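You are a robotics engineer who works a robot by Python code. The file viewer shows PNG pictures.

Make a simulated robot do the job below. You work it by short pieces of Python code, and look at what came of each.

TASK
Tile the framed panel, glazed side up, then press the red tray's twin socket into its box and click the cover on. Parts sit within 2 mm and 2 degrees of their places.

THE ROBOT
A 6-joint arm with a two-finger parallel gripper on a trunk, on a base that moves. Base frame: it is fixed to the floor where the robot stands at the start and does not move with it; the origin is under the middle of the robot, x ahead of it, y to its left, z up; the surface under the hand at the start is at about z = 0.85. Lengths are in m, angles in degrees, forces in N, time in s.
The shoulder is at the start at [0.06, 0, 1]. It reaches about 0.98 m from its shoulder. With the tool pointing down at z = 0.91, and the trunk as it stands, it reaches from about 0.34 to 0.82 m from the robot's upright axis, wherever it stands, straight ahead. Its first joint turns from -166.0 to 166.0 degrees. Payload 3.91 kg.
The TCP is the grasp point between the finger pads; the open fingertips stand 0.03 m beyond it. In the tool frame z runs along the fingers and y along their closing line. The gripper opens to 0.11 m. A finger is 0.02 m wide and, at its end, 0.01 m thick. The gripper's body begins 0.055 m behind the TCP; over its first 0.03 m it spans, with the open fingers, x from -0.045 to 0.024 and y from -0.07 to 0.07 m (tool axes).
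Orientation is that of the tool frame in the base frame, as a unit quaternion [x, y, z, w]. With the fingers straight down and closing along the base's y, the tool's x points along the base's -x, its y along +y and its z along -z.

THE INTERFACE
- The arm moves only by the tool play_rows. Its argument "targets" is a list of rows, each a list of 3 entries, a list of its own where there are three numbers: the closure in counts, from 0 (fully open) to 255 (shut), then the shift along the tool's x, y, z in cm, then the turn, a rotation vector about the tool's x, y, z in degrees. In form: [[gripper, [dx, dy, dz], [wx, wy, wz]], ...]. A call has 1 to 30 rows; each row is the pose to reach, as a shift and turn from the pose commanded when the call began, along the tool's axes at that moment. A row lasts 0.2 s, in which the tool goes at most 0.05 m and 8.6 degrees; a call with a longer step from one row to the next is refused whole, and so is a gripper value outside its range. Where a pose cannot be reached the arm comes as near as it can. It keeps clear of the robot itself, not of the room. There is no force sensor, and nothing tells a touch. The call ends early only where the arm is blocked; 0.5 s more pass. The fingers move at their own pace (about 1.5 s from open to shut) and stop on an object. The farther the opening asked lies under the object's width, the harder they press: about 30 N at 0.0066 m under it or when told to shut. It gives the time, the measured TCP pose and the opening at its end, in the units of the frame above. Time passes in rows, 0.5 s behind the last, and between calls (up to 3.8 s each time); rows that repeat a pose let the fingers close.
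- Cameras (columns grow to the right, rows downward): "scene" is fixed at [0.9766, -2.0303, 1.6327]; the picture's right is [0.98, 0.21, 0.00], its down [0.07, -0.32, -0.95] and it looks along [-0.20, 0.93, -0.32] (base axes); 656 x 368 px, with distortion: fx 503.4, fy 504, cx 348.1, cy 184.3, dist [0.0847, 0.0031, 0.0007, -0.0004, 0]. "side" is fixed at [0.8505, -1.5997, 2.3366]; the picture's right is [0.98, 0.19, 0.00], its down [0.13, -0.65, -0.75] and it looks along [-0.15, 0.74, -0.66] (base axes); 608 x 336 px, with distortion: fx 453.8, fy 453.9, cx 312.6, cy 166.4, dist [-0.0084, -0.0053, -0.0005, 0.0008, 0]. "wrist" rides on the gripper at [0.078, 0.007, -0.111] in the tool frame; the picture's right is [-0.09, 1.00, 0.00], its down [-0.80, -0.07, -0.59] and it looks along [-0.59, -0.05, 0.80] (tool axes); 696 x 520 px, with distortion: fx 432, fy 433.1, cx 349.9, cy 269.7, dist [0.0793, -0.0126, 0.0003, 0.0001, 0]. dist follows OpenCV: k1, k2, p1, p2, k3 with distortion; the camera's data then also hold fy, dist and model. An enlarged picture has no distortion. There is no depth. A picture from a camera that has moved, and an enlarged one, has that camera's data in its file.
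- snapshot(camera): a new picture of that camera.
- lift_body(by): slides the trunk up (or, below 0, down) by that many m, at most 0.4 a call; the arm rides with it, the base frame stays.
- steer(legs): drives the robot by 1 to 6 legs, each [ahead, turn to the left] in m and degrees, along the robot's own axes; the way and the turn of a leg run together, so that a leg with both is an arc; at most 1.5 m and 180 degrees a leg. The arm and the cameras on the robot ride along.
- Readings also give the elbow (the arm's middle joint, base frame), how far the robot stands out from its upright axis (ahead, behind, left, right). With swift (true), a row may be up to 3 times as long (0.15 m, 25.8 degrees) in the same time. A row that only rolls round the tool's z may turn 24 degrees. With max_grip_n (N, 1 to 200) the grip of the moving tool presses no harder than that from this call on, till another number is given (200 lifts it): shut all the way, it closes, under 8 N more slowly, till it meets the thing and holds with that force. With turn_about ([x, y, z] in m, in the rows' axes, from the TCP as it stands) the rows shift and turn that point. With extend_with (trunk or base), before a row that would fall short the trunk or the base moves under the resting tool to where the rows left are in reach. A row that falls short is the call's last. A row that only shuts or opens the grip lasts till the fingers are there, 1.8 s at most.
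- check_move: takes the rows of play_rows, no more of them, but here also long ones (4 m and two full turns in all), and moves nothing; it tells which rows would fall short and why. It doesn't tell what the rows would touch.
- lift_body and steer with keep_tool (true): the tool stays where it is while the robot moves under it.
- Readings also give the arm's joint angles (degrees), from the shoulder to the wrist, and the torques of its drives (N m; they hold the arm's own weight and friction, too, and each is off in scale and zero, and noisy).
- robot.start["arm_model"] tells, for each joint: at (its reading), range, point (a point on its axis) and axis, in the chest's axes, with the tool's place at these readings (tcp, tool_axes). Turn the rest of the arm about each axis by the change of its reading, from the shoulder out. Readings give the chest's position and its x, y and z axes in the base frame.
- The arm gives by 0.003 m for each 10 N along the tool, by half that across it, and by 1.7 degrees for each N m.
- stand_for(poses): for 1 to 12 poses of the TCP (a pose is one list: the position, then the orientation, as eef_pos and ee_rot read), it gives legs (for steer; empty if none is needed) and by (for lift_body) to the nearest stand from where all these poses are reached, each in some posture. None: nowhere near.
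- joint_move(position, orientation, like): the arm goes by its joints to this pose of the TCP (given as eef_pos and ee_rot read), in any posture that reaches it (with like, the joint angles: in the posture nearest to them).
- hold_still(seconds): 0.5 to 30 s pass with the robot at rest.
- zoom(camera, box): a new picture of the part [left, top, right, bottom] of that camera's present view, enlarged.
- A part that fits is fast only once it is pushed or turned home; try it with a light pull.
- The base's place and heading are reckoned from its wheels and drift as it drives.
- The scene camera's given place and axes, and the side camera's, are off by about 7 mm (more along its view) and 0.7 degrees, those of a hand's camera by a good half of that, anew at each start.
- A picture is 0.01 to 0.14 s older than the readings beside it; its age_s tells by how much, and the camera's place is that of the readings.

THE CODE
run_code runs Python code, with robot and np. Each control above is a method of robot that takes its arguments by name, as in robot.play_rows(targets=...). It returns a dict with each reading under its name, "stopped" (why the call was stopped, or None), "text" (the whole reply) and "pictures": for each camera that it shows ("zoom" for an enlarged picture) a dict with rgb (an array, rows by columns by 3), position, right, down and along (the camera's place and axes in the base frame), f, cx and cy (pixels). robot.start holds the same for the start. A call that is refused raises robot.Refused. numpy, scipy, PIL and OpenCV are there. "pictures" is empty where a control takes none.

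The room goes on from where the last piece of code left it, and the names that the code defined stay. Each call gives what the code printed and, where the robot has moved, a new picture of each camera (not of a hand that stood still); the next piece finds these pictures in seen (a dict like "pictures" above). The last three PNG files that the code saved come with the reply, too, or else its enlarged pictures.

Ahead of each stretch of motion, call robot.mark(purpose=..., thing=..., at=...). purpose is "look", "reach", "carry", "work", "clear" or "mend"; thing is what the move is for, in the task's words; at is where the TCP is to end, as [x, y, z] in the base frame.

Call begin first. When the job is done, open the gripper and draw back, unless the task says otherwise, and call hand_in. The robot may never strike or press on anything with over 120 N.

Request:
begin()

```text
The code runs in /workdir/runs/start0.
t: 0.0
eef_pos: [0.355, 0.2402, 1.1102]
ee_rot: [-0.001, 1.0, 0.0, 0.001]
grip_width: 0.1099
joint angles: [-39.0, -2.7, 0.0, 111.8, 0.0, 70.9, 39.0]
joint torques: [-0.14, -7.38, 0.14, -7.6, -0.06, -0.02, -0.1]
elbow: [0.0743, 0.0137, 1.3993]
trunk travel left (down, up): [-0.425, 0.185]
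robot x, y, heading: [0.0002, 0.0016, -0.1]
stands out: [0.411, 0.26, 0.31, 0.263]
chest position: [0.0002, 0.0007, 1.0001]
chest axes: [[1.0, 0.0, 0.0], [0.0, 1.0, 0.0], [0.0, 0.0, 1.0]]
at 0 s; pictures: scene, wrist, side
```

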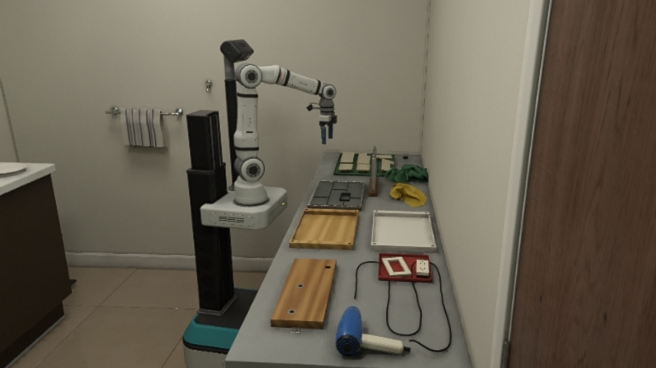

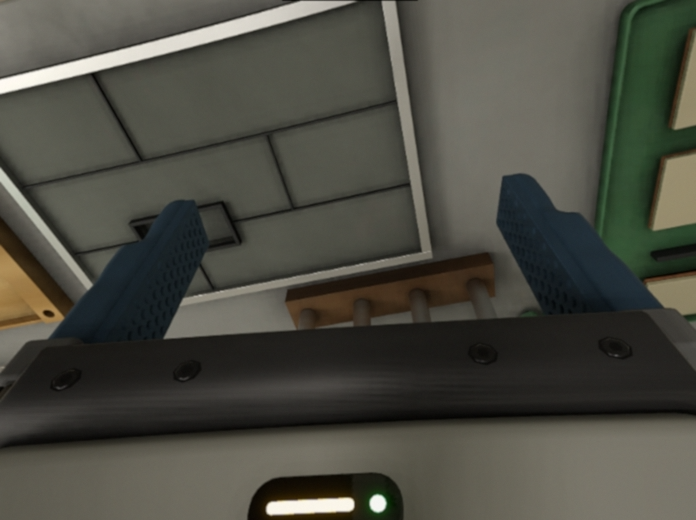

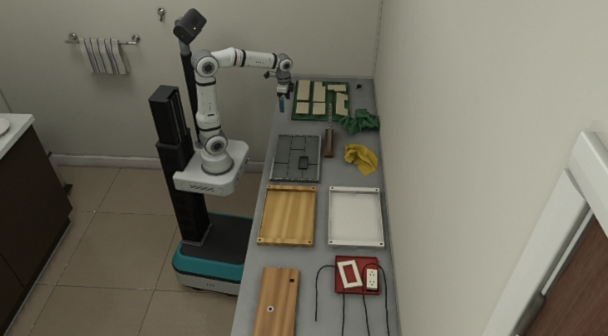

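```python
import json
print({k:v for k,v in robot.start.items() if k not in ('pictures','text')})
from PIL import Image
def save(p,name,scale=1):
    im=Image.fromarray(p['rgb'] if isinstance(p,dict) else p)
    if scale!=1: im=im.resize((int(im.width*scale),int(im.height*scale)),Image.LANCZOS)
    im.save(name)
for c,p in robot.start['pictures'].items(): print(c,{k:v for k,v in p.items() if k!='rgb'})
z1=robot.zoom(camera='side',box=[285,70,385,130])
z2=robot.zoom(camera='side',box=[260,125,360,190])
z3=robot.zoom(camera='side',box=[310,245,410,305])
for z in (z1,z2,z3): print({k:(v if k!='rgb' else v.shape) for k,v in z['pictures']['zoom'].items()})
```

```text
{'stopped': None, 't': 0.0, 'eef_pos': [0.355, 0.2402, 1.1102], 'ee_rot': [-0.001, 1.0, 0.0, 0.001], 'grip_width': 0.1099, 'joint angles': [-39.0, -2.7, 0.0, 111.8, 0.0, 70.9, 39.0], 'joint torques': [-0.14, -7.38, 0.14, -7.6, -0.06, -0.02, -0.1], 'elbow': [0.0743, 0.0137, 1.3993], 'trunk travel left (down, up)': [-0.425, 0.185], 'robot x, y, heading': [0.0002, 0.0016, -0.1], 'stands out': [0.411, 0.26, 0.31, 0.263], 'chest position': [0.0002, 0.0007, 1.0001], 'chest axes': [[1.0, 0.0, 0.0], [0.0, 1.0, 0.0], [0.0, 0.0, 1.0]], 'arm_model': {'at': [-38.96, -2.67, 0.0, 111.81, 0.0, 70.86, 38.95], 'range': [[-164.0, 164.0], [-84.0, 118.0], [0.0, 0.0], [2.0, 147.0], [-164.0, 164.0], [-115.0, 115.0], [-172.0, 172.0]], 'point': [[0.06, 0.0, -0.1598], [0.06, 0.0, 0.0002], [0.0556, -0.0036, 0.12], [0.0748, 0.0119, 0.4015], [0.1714, 0.0901, 0.3984], [0.3563, 0.2395, 0.3159], [0.3563, 0.2395, 0.2459]], 'axis': [[0.0, 0.0, -1.0], [-0.6287, 0.7776, 0.0], [0.0, 0.0, 0.0], [-0.6287, 0.7776, 0.0], [0.7347, 0.594, -0.3277], [-0.6287, 0.7776, 0.0], [0.0001, 0.0, -1.0]], 'slides': [False, False, False, False, False, False, False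], 'tcp': [0.3563, 0.2395, 0.1109], 'tool_axes': [[-1.0, -0.0001, -0.0001], [-0.0001, 1.0, 0.0], [0.0001, 0.0, -1.0]]}}
scene {'position': array([ 0.9766, -2.0303,  1.6327]), 'right': array([0.9784, 0.2068, 0.    ]), 'down': array([ 0.067 , -0.3171, -0.946 ]), 'along': array([-0.1956,  0.9256, -0.3242]), 'f': 503.4, 'cx': 348.1, 'cy': 184.3, 'fy': 504.0, 'dist': array([ 0.0847,  0.0031,  0.0007, -0.0004,  0.    ]), 'model': 'radial', 'age_s': 0.122}
wrist {'position': array([0.2795, 0.2458, 1.2234]), 'right': array([ 0.0877,  0.9961, -0.001 ]), 'down': array([ 0.8009, -0.0699,  0.5947]), 'along': array([ 0.5924, -0.0529, -0.8039]), 'f': 432.0, 'cx': 349.9, 'cy': 269.7, 'fy': 433.1, 'dist': array([ 0.0793, -0.0126,  0.0003,  0.0001,  0.    ]), 'model': 'radial', 'age_s': 0.111}
side {'position': array([ 0.8505, -1.5997,  2.3366]), 'right': array([0.9812, 0.1931, 0.    ]), 'down': array([ 0.1273, -0.647 , -0.7518]), 'along': array([-0.1452,  0.7377, -0.6594]), 'f': 453.8, 'cx': 312.6, 'cy': 166.4, 'fy': 453.9, 'dist': array([-0.0084, -0.0053, -0.0005,  0.0008,  0.    ]), 'model': 'radial', 'age_s': 0.114}
{'position': array([ 0.8505, -1.5997,  2.3366]), 'right': array([0.9812, 0.1931, 0.    ]), 'down': array([ 0.1273, -0.647 , -0.7518]), 'along': array([-0.1452,  0.7377, -0.6594]), 'f': 2515.7, 'cx': 179.8, 'cy': 534.2, 'age_s': 0.114, 'rgb': (333, 608, 3)}
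{'position': array([ 0.8505, -1.5997,  2.3366]), 'right': array([0.9812, 0.1931, 0.    ]), 'down': array([ 0.1273, -0.647 , -0.7518]), 'along': array([-0.1452,  0.7377, -0.6594]), 'f': 2322.2, 'cx': 317.3, 'cy': 212.0, 'age_s': 0.114, 'rgb': (333, 608, 3)}
{'position': array([ 0.8505, -1.5997,  2.3366]), 'right': array([0.9812, 0.1931, 0.    ]), 'down': array([ 0.1273, -0.647 , -0.7518]), 'along': array([-0.1452,  0.7377, -0.6594]), 'f': 2512.2, 'cx': 41.5, 'cy': -435.4, 'age_s': 0.114, 'rgb': (333, 608, 3)}
at 0 s; pictures: 002_zoom.png, 003_zoom.png, 004_zoom.png
```

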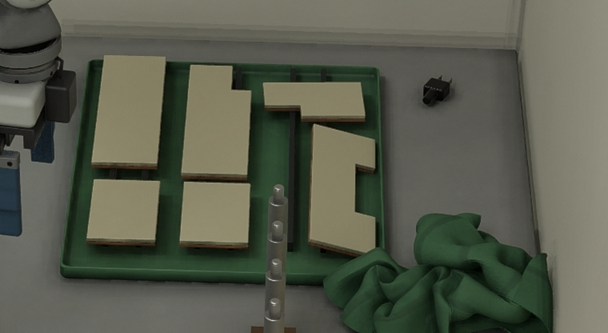

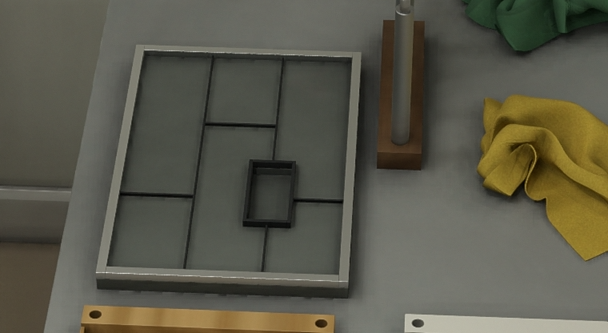

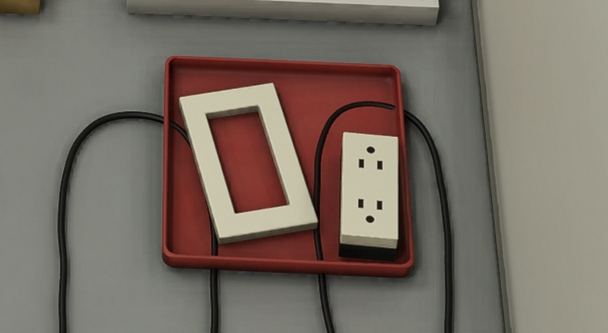

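```python
z1=robot.zoom(camera='scene',box=[325,135,435,195])
z2=robot.zoom(camera='scene',box=[290,165,400,225])
z3=robot.zoom(camera='scene',box=[350,235,460,295])
```

```text
at 0 s; pictures: 005_zoom.png, 006_zoom.png, 007_zoom.png
```

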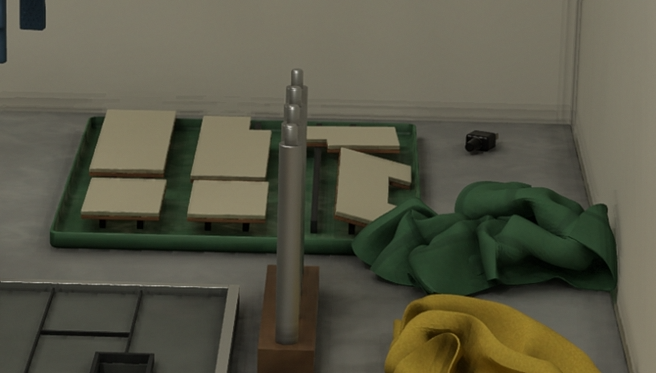

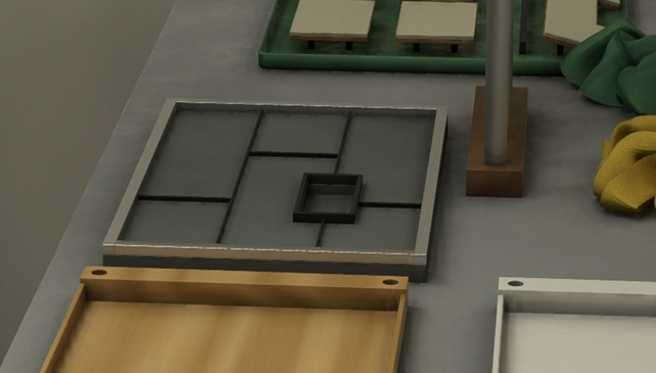

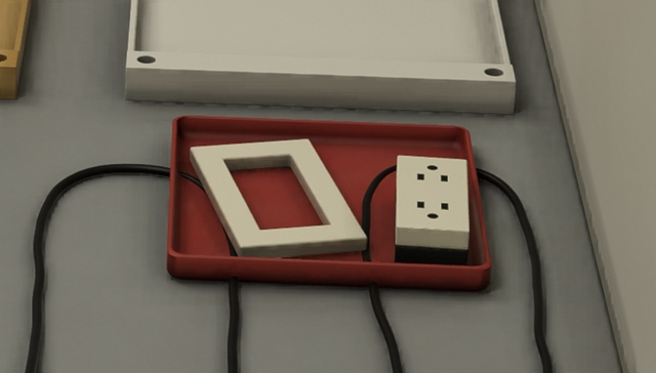

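```python
z1=robot.zoom(camera='wrist',box=[0,0,464,346])
z2=robot.zoom(camera='wrist',box=[100,150,300,300])
z3=robot.zoom(camera='wrist',box=[400,0,696,340])
```

```text
at 0 s; pictures: 008_zoom.png, 009_zoom.png, 010_zoom.png
```

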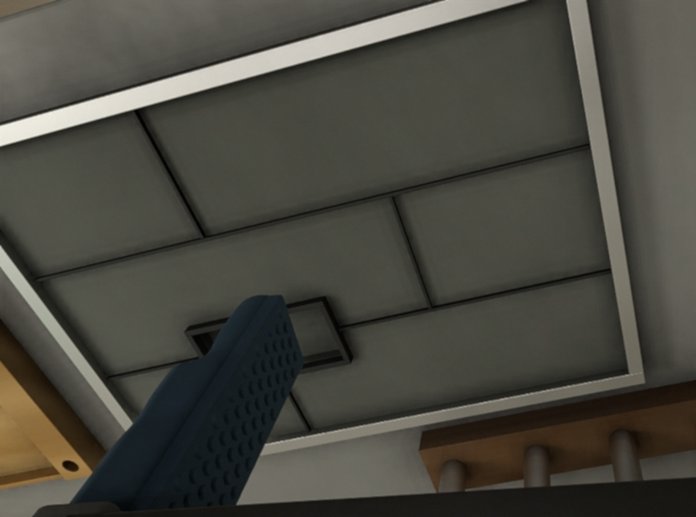

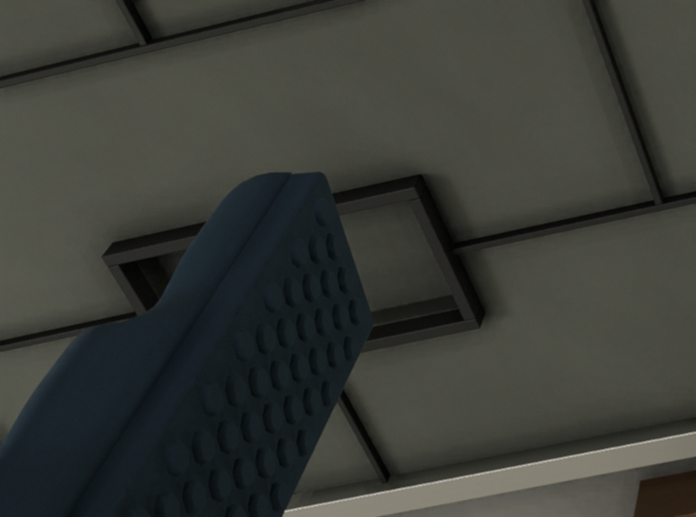

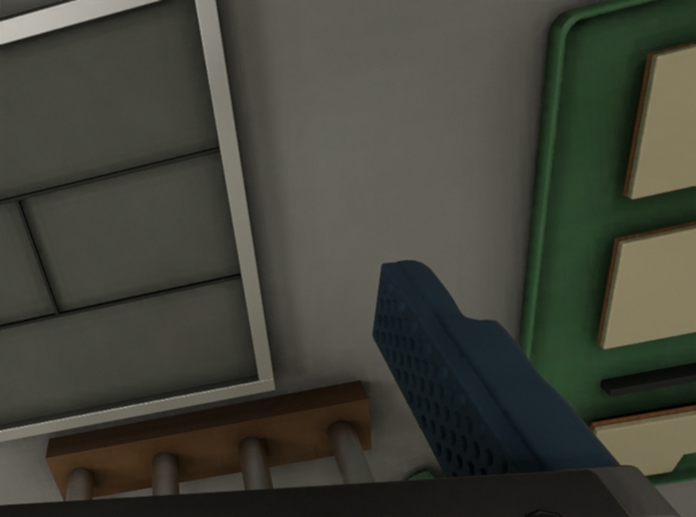

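```python
import cv2
from scipy.spatial.transform import Rotation as Rot
from scipy.optimize import least_squares
def Rcam(p):
    M=np.array([p['right'],p['down'],p['along']],float)
    U,_,Vt=np.linalg.svd(M); return U@Vt
def proj(p,X):
    X=np.atleast_2d(np.array(X,float))
    c=(X-np.array(p['position']))@Rcam(p).T
    x=c[:,0]/c[:,2]; y=c[:,1]/c[:,2]
    if 'dist' in p and p['dist'] is not None:
        k1,k2,p1,p2,k3=p['dist']; r2=x*x+y*y
        s=1+k1*r2+k2*r2**2+k3*r2**3
        x,y=x*s+2*p1*x*y+p2*(r2+2*x*x), y*s+p1*(r2+2*y*y)+2*p2*x*y
    return np.stack([p['f']*x+p['cx'],p.get('fy',p['f'])*y+p['cy']],1)
def ray(p,uv):
    uv=np.atleast_2d(np.array(uv,float))
    if 'dist' in p and p['dist'] is not None:
        K=np.array([[p['f'],0,p['cx']],[0,p.get('fy',p['f']),p['cy']],[0,0,1]])
        n=cv2.undistortPoints(uv.reshape(-1,1,2),K,np.array(p['dist'])).reshape(-1,2)
    else:
        n=np.stack([(uv[:,0]-p['cx'])/p['f'],(uv[:,1]-p['cy'])/p.get('fy',p['f'])],1)
    d=np.c_[n,np.ones(len(n))]@Rcam(p)
    return d/np.linalg.norm(d,axis=1,keepdims=True)
def onz(p,uv,z):
    d=ray(p,uv); o=np.array(p['position'])
    return o+d*((z-o[2])/d[:,2])[:,None]
def tri(obs):
    A=np.zeros((3,3));b=np.zeros(3)
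    for p,uv in obs:
        d=ray(p,uv)[0];M=np.eye(3)-np.outer(d,d);A+=M;b+=M@np.array(p['position'])
    X=np.linalg.solve(A,b)
    return X,[np.round(proj(p,X)[0]-uv,1) for p,uv in obs]
def ortho(p,x0,x1,y0,y1,z,res=0.0005,grid=0.05):
    # picture: right = -y (y1..y0), up = +x
    xs=np.arange(x1,x0,-res); ys=np.arange(y1,y0,-res)
    XX,YY=np.meshgrid(xs,ys,indexing='ij')
    uv=proj(p,np.c_[XX.ravel(),YY.ravel(),np.full(XX.size,z)]).reshape(*XX.shape,2).astype(np.float32)
    im=cv2.remap(p['rgb'],uv[...,0],uv[...,1],cv2.INTER_CUBIC)
    im=np.ascontiguousarray(im)
    if grid:
        for x in np.arange(np.ceil(x0/grid)*grid,x1,grid):
            r=int(round((x1-x)/res)); cv2.line(im,(0,r),(12,r),(255,255,0),1); cv2.putText(im,'%.2f'%x,(14,r+4),0,0.4,(255,255,0),1)
            for y in np.arange(np.ceil(y0/grid)*grid,y1,grid):
                c=int(round((y1-y)/res)); cv2.drawMarker(im,(c,r),(255,255,0),cv2.MARKER_CROSS,5,1)
        for y in np.arange(np.ceil(y0/grid)*grid,y1,grid):
            c=int(round((y1-y)/res)); cv2.putText(im,'%.2f'%y,(c-15,12),0,0.4,(255,255,0),1)
    return im
np.set_printoptions(precision=4,suppress=True,linewidth=160)
S0=robot.start['pictures']
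def Z(cam,box):
    return robot.zoom(camera=cam,box=box)['pictures']['zoom']
sA=Z('side',[260,125,360,190]); cA=Z('scene',[290,165,400,225]); wA=Z('wrist',[0,0,464,346])
# box top outer corners, frame corner
print(tri([(sA,(361,52)),(cA,(448,107)),(wA,(644,381))]))
print(tri([(sA,(296,161)),(cA,(363,175)),(wA,(352,357))]))
print(tri([(sA,(249,160)),(cA,(303,174)),(wA,(325,297))]))
print(tri([(sA,(205,124)),(cA,(250,153)),(wA,(394,196))]))
print(tri([(sA,(194,196)),(cA,(231,200)),(wA,(204,236))]))
sB=Z('side',[285,70,385,130]); cB=Z('scene',[325,135,435,195])
print('peg',tri([(sB,(279,186)),(cB,(297,70))]))
print('tile',tri([(sB,(87,240)),(cB,(81,212))]))
print('tile',tri([(sB,(165,56)),(cB,(175,111))]))
save(ortho(S0['side'],0.2,0.9,-0.75,0.8,0.86,res=0.001),'o1.png')
```

```text
(array([0.5455, 0.3128, 0.8442]), [array([23. , 13.2]), array([-26.5, -15.6]), array([ 5.3, -4.7])])
(array([0.5114, 0.1191, 0.8488]), [array([20.5, 13.9]), array([-30.5, -15.3]), array([9. , 2.1])])
(array([0.4654, 0.1125, 0.8487]), [array([20.7, 13.4]), array([-30.1, -15.5]), array([9.1, 1.5])])
(array([0.4085, 0.1671, 0.8425]), [array([21. , 12.9]), array([-30.7, -14.5]), array([9.8, 3. ])])
(array([0.4224, 0.0513, 0.8466]), [array([19.4, 13.5]), array([-31.5, -16.4]), array([12.5,  4.8])])
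peg (array([0.5715, 0.4331, 0.9871]), [array([23.8,  0.2]), array([-26.9,   0.1])])
tile (array([0.3498, 0.5615, 0.8078]), [array([23.2,  0.2]), array([-26.6,  -0.6])])
tile (array([0.3551, 0.9681, 0.7962]), [array([23. ,  0.4]), array([-25.9,  -0.6])])
at 0 s; pictures: o1.png
```

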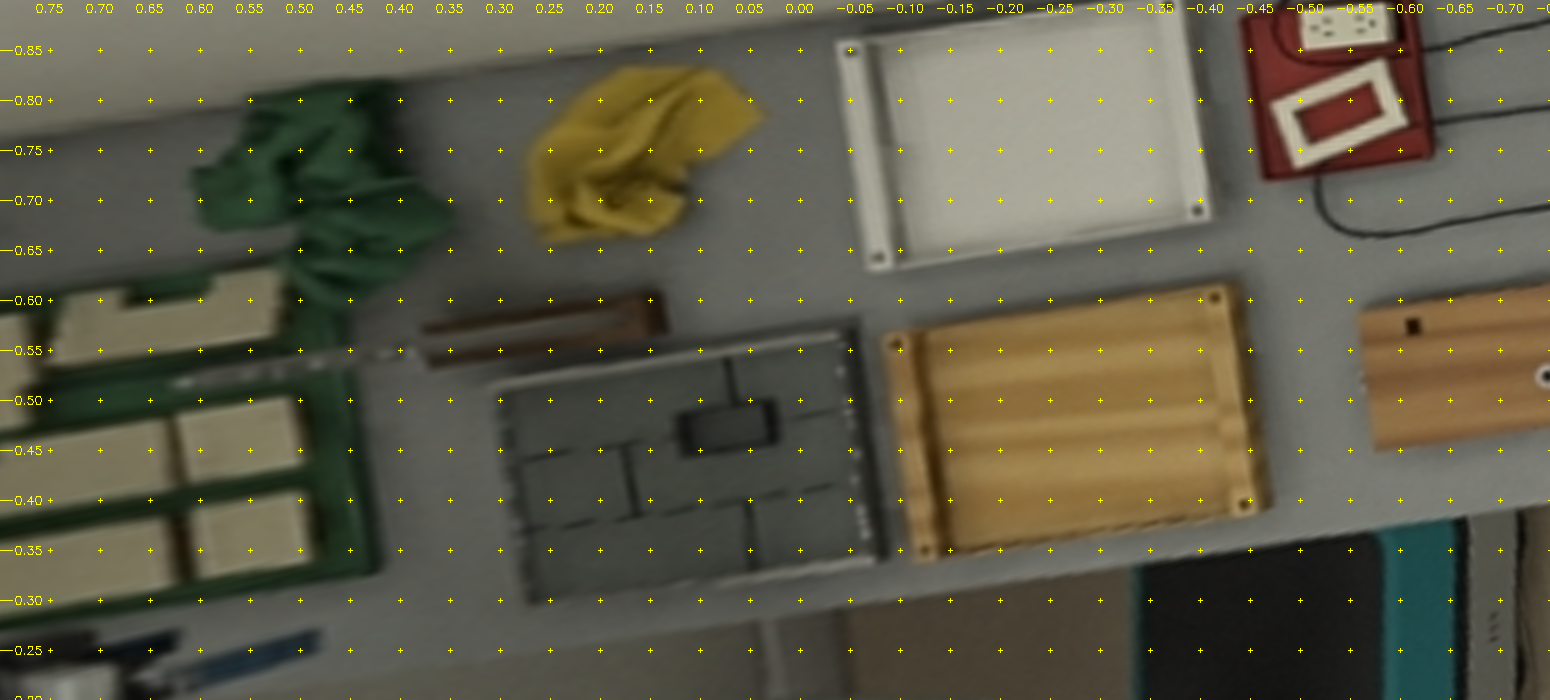

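```python
save(ortho(S0['wrist'],0.25,0.68,-0.15,0.62,0.865,res=0.0005),'o1.png')
save(ortho(S0['side'],0.2,0.9,0.2,1.05,0.86,res=0.001),'o2.png')
z=Z('side',[170,60,400,335])
save(z,'o3.png',1.6)
```

```text
at 0 s; pictures: o1.png, o2.png, o3.png
```

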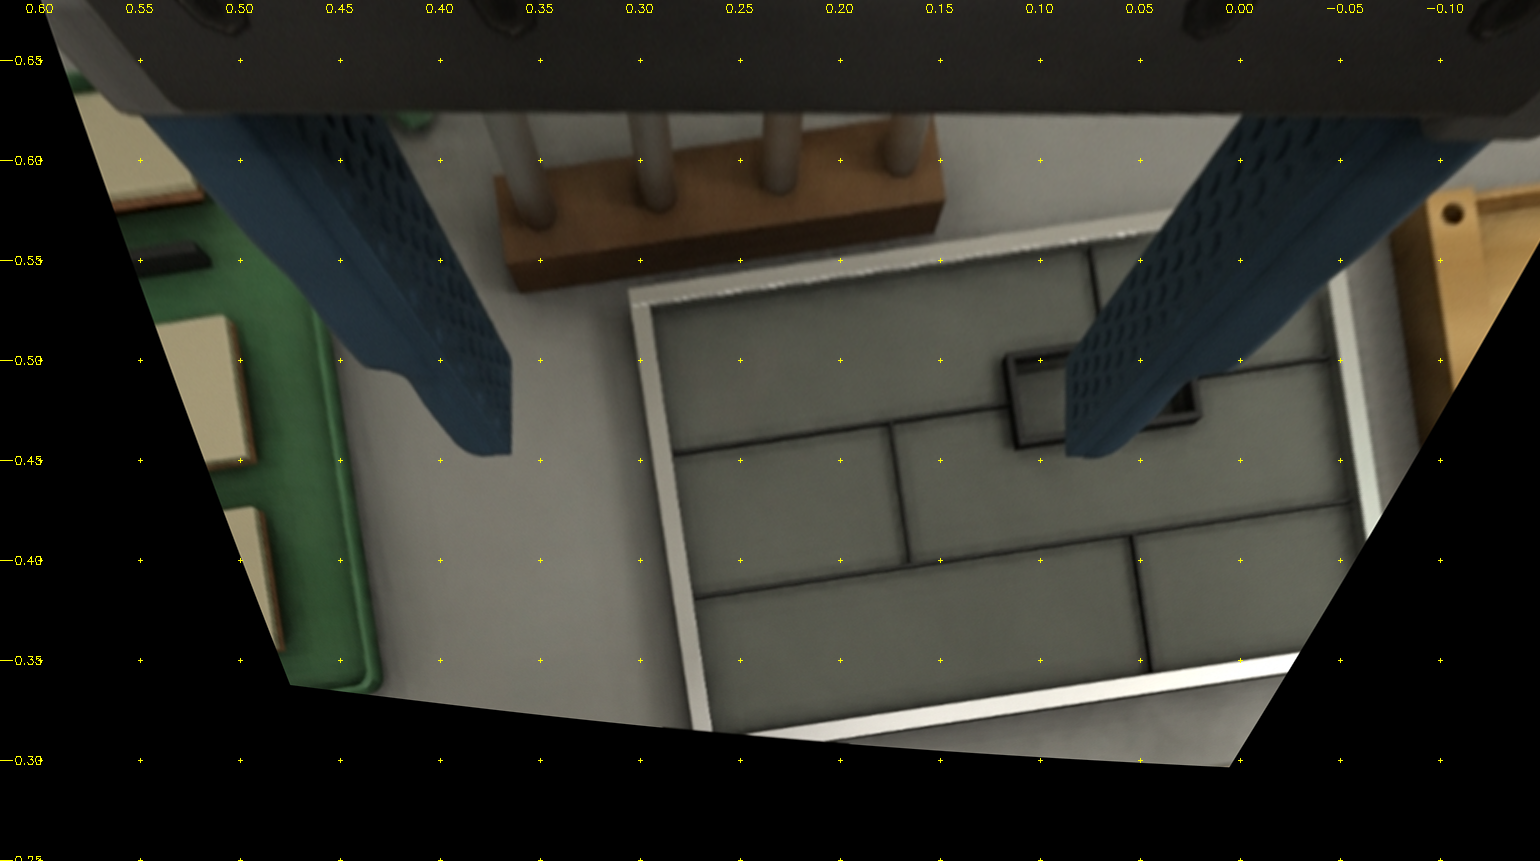

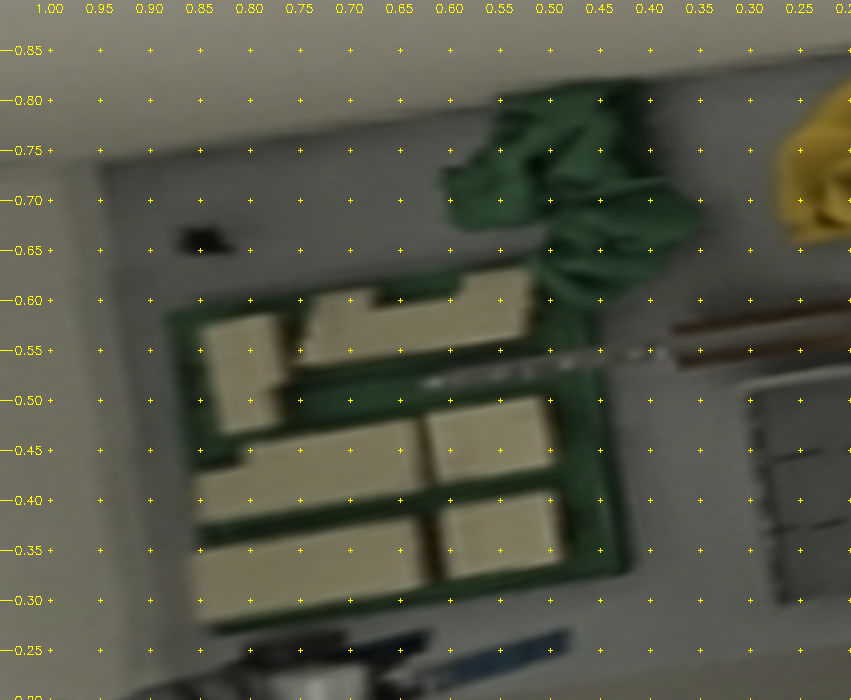

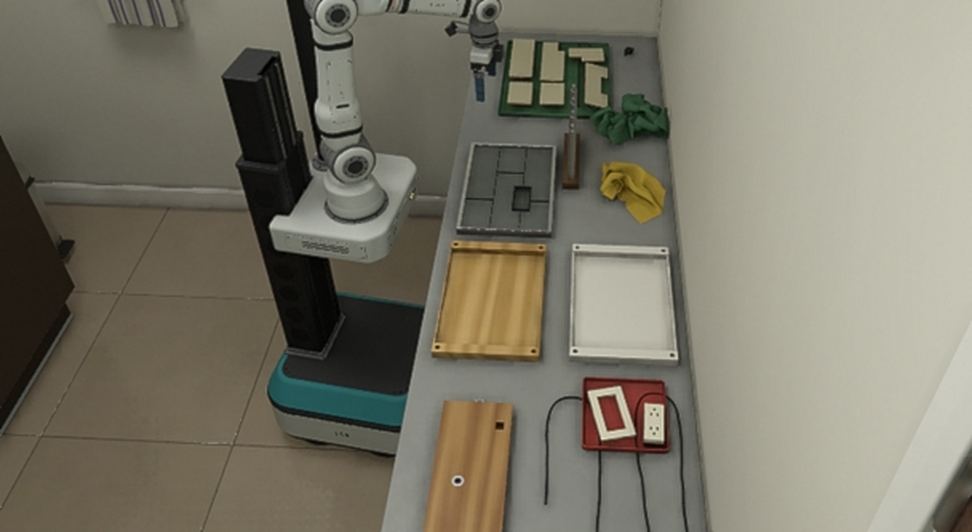

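```python
z=Z('scene',[130,170,400,368]); save(z,'o1.png',1.5)
z=Z('side',[120,120,330,320]); save(z,'o2.png',1.5)
z=Z('scene',[150,20,440,240]); save(z,'o3.png',1.5)
def quat_down(yaw,pitch=0):
    # yaw: rotation about base z from the start pose; pitch about tool y
    return (Rot.from_euler('z',yaw,degrees=True)*Rot.from_quat([0,1,0,0])*Rot.from_euler('y',pitch,degrees=True)).as_quat()
def P(x,y,z,yaw,pitch=0): return [x,y,z]+list(map(float,quat_down(yaw,pitch)))
for yw in (97.5,-82.5):
    tiles=[P(.33,.73,.9,yw),P(.37,.55,.9,yw),P(.43,.73,.9,yw),P(.58,.63,.9,yw),P(.53,.81,.9,7.5),P(.53,.81,1.0,7.5),P(.36,.16,.9,yw),P(.39,0,.9,yw),P(.52,.02,.9,yw),P(.5,.18,.9,yw)]
    print(robot.stand_for(poses=tiles)['text'])
    print(robot.stand_for(poses=[P(.87,-.55,.9,yw),P(.87,-.55,1.0,yw),P(.78,-.54,.89,yw),P(.48,.07,.9,yw)])['text'])
```

```text
legs: [[0.0, -80.5], [-0.4562, 0.0], [0.0, 80.5]]
by: 0.1
legs: None
by: None
legs: [[0.0, -80.5], [-0.4562, 0.0], [0.0, 80.5]]
by: 0.1
legs: None
by: None
at 0 s; pictures: scene, wrist, side, o1.png, o2.png, o3.png
```

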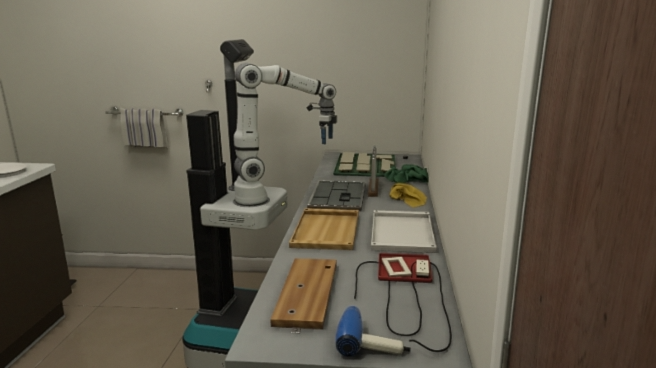

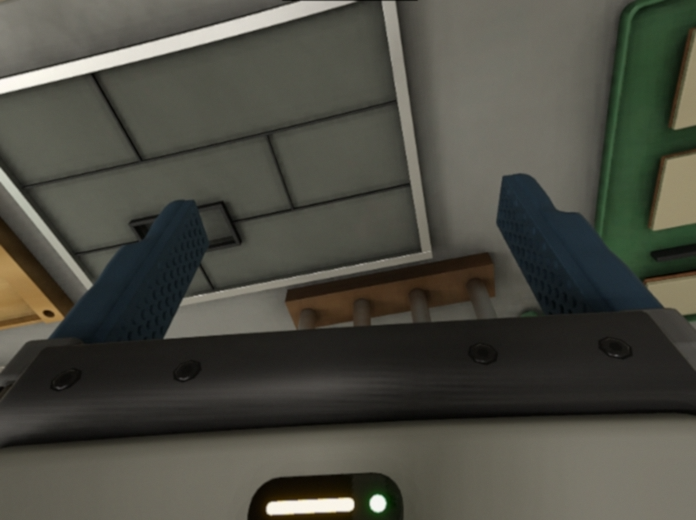

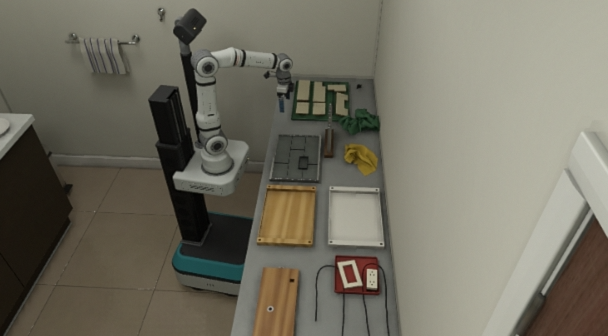

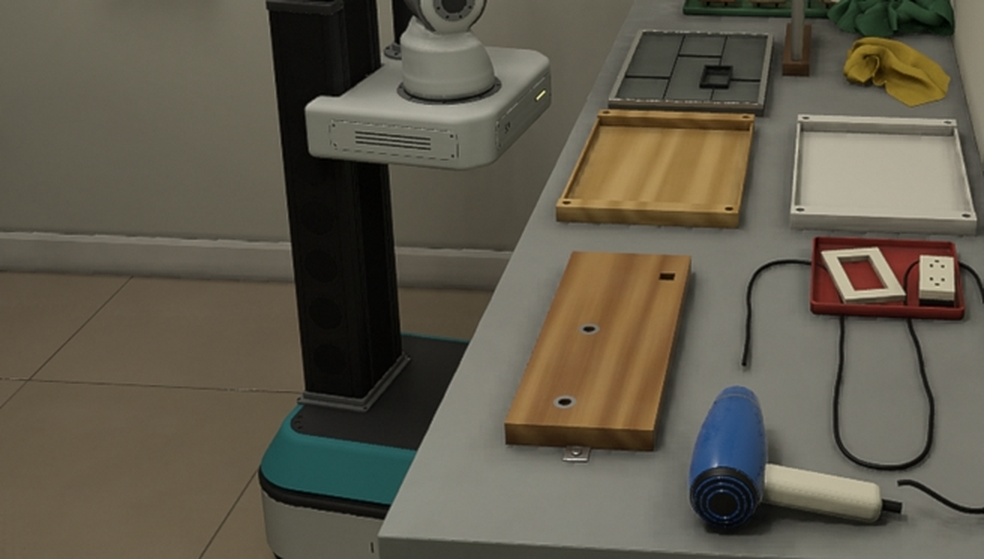

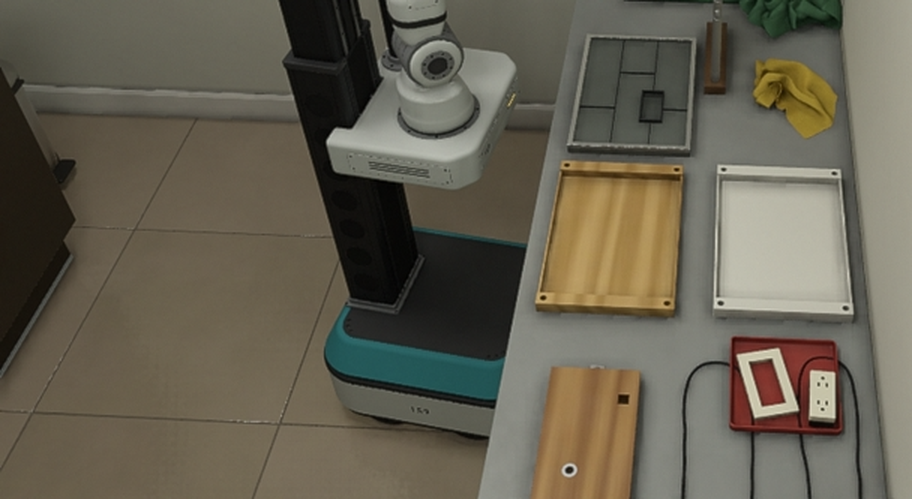

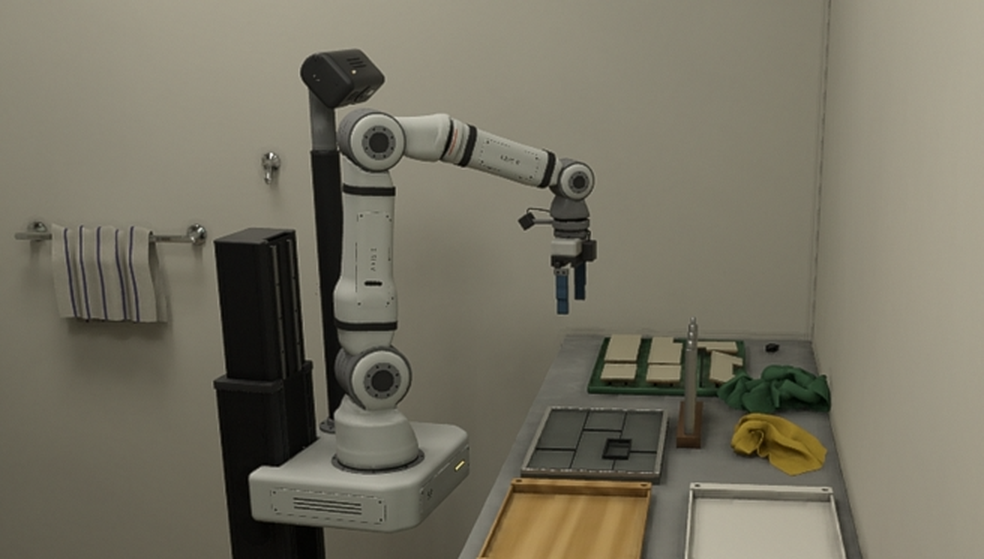

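```python
import time
def mosaic(cam='wrist',box=None,k=3):
    W,H={'wrist':(696,520),'side':(608,336),'scene':(656,368)}[cam]
    if box is None: box=[0,0,W,346] if cam=='wrist' else [0,0,W,H]
    w,h=W/k,H/k
    nx=max(1,int(np.ceil((box[2]-box[0]-w)/(w*0.88)-1e-6))+1); ny=max(1,int(np.ceil((box[3]-box[1]-h)/(h*0.88)-1e-6))+1)
    zs=[]
    for y in np.linspace(box[1],max(box[1],box[3]-h),ny):
        for x in np.linspace(box[0],max(box[0],box[2]-w),nx):
            zs.append(Z(cam,[int(round(x)),int(round(y)),min(W,int(round(x+w))),min(H,int(round(y+h)))]))
    f={'wrist':432,'side':454,'scene':503}[cam]*k
    x0=min((-z['cx'])/z['f'] for z in zs); x1=max((z['rgb'].shape[1]-z['cx'])/z['f'] for z in zs)
    y0=min((-z['cy'])/z['f'] for z in zs); y1=max((z['rgb'].shape[0]-z['cy'])/z['f'] for z in zs)
    Wm,Hm=int((x1-x0)*f),int((y1-y0)*f); cx,cy=-x0*f,-y0*f
    acc=np.zeros((Hm,Wm,3),np.float32); ws=np.zeros((Hm,Wm),np.float32)
    for z in zs:
        s=f/z['f']; A=np.array([[s,0,cx-s*z['cx']],[0,s,cy-s*z['cy']]])
        hh,ww=z['rgb'].shape[:2]
        wt=np.minimum(np.minimum(np.arange(ww),np.arange(ww)[::-1])[None,:],np.minimum(np.arange(hh),np.arange(hh)[::-1])[:,None]).astype(np.float32)
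        wt=np.clip(wt-1,0,30)
        wi=cv2.warpAffine(wt,A,(Wm,Hm))
        acc+=cv2.warpAffine(z['rgb'].astype(np.float32),A,(Wm,Hm),flags=cv2.INTER_CUBIC,borderMode=cv2.BORDER_REPLICATE)*wi[...,None]; ws+=wi
    im=np.clip(acc/np.maximum(ws,1e-6)[...,None],0,255).astype(np.uint8)
    out={k_:zs[0][k_] for k_ in ('position','right','down','along')}
    out.update(rgb=im,f=f,cx=cx,cy=cy,valid=ws>0)
    return out
t0=time.time(); M0=mosaic(); print(time.time()-t0,M0['rgb'].shape,M0['cx'],M0['cy'])
def gain(im,g=1.6): return np.clip(255*(im/255.)**0.8*g/1.2,0,255).astype(np.uint8)
save(gain(M0['rgb']),'o1.png')
print({k:v for k,v in M0.items() if k not in('rgb','valid')})
```

```text
15.23860788345337 (1012, 2036, 3) 1023.7010719754976 784.6490428441203
{'position': array([0.2795, 0.2458, 1.2234]), 'right': array([ 0.0877,  0.9961, -0.001 ]), 'down': array([ 0.8009, -0.0699,  0.5947]), 'along': array([ 0.5924, -0.0529, -0.8039]), 'f': 1296, 'cx': 1023.7010719754976, 'cy': 784.6490428441203}
at 0 s; pictures: none, as the robot has not moved
```

View /workdir/runs/start0/o1.png

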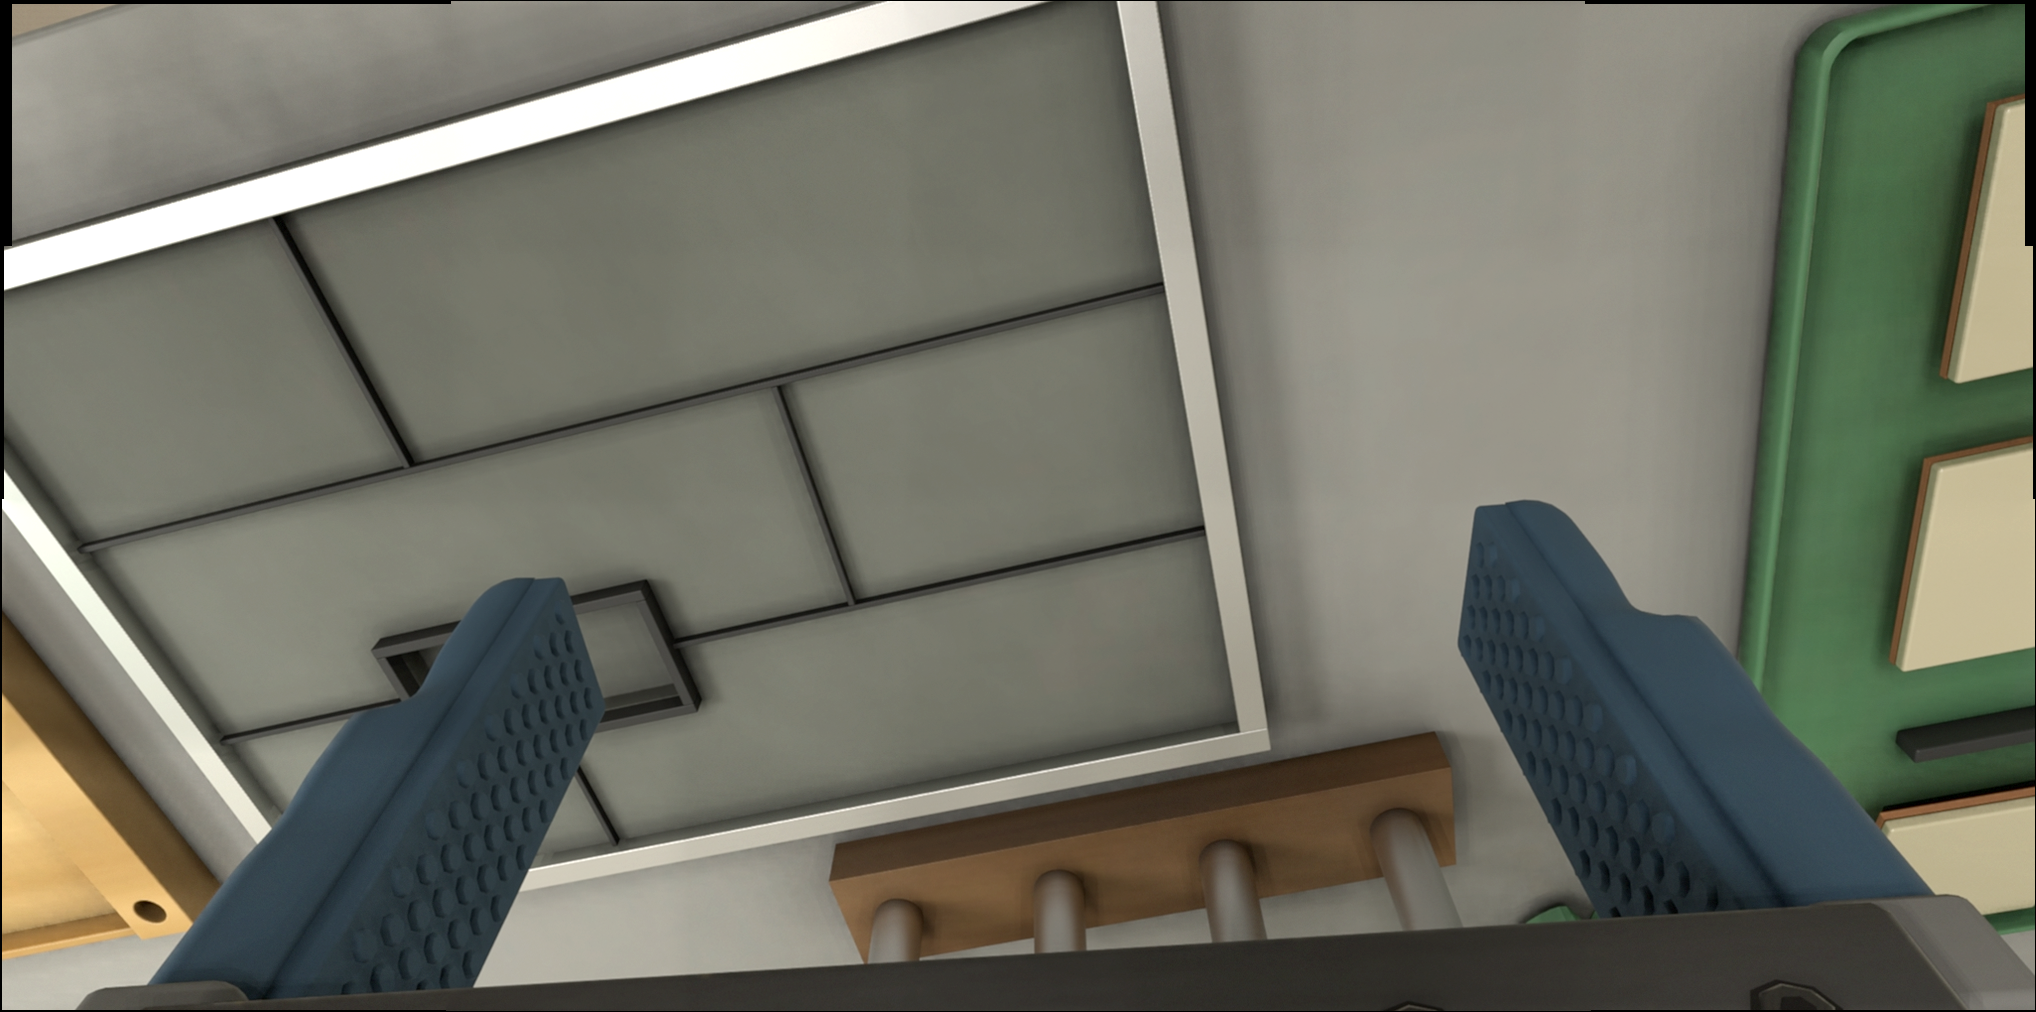

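```python
MS=mosaic('side',[150,60,400,305],k=4); save(gain(MS['rgb']),'side0.png')
MC=mosaic('scene',[180,110,460,368],k=4); save(gain(MC['rgb']),'scene0.png')
print(MS['rgb'].shape,MC['rgb'].shape)
```

```text
(983, 1009, 3) (1027, 1110, 3)
at 0 s; pictures: side0.png, scene0.png
```

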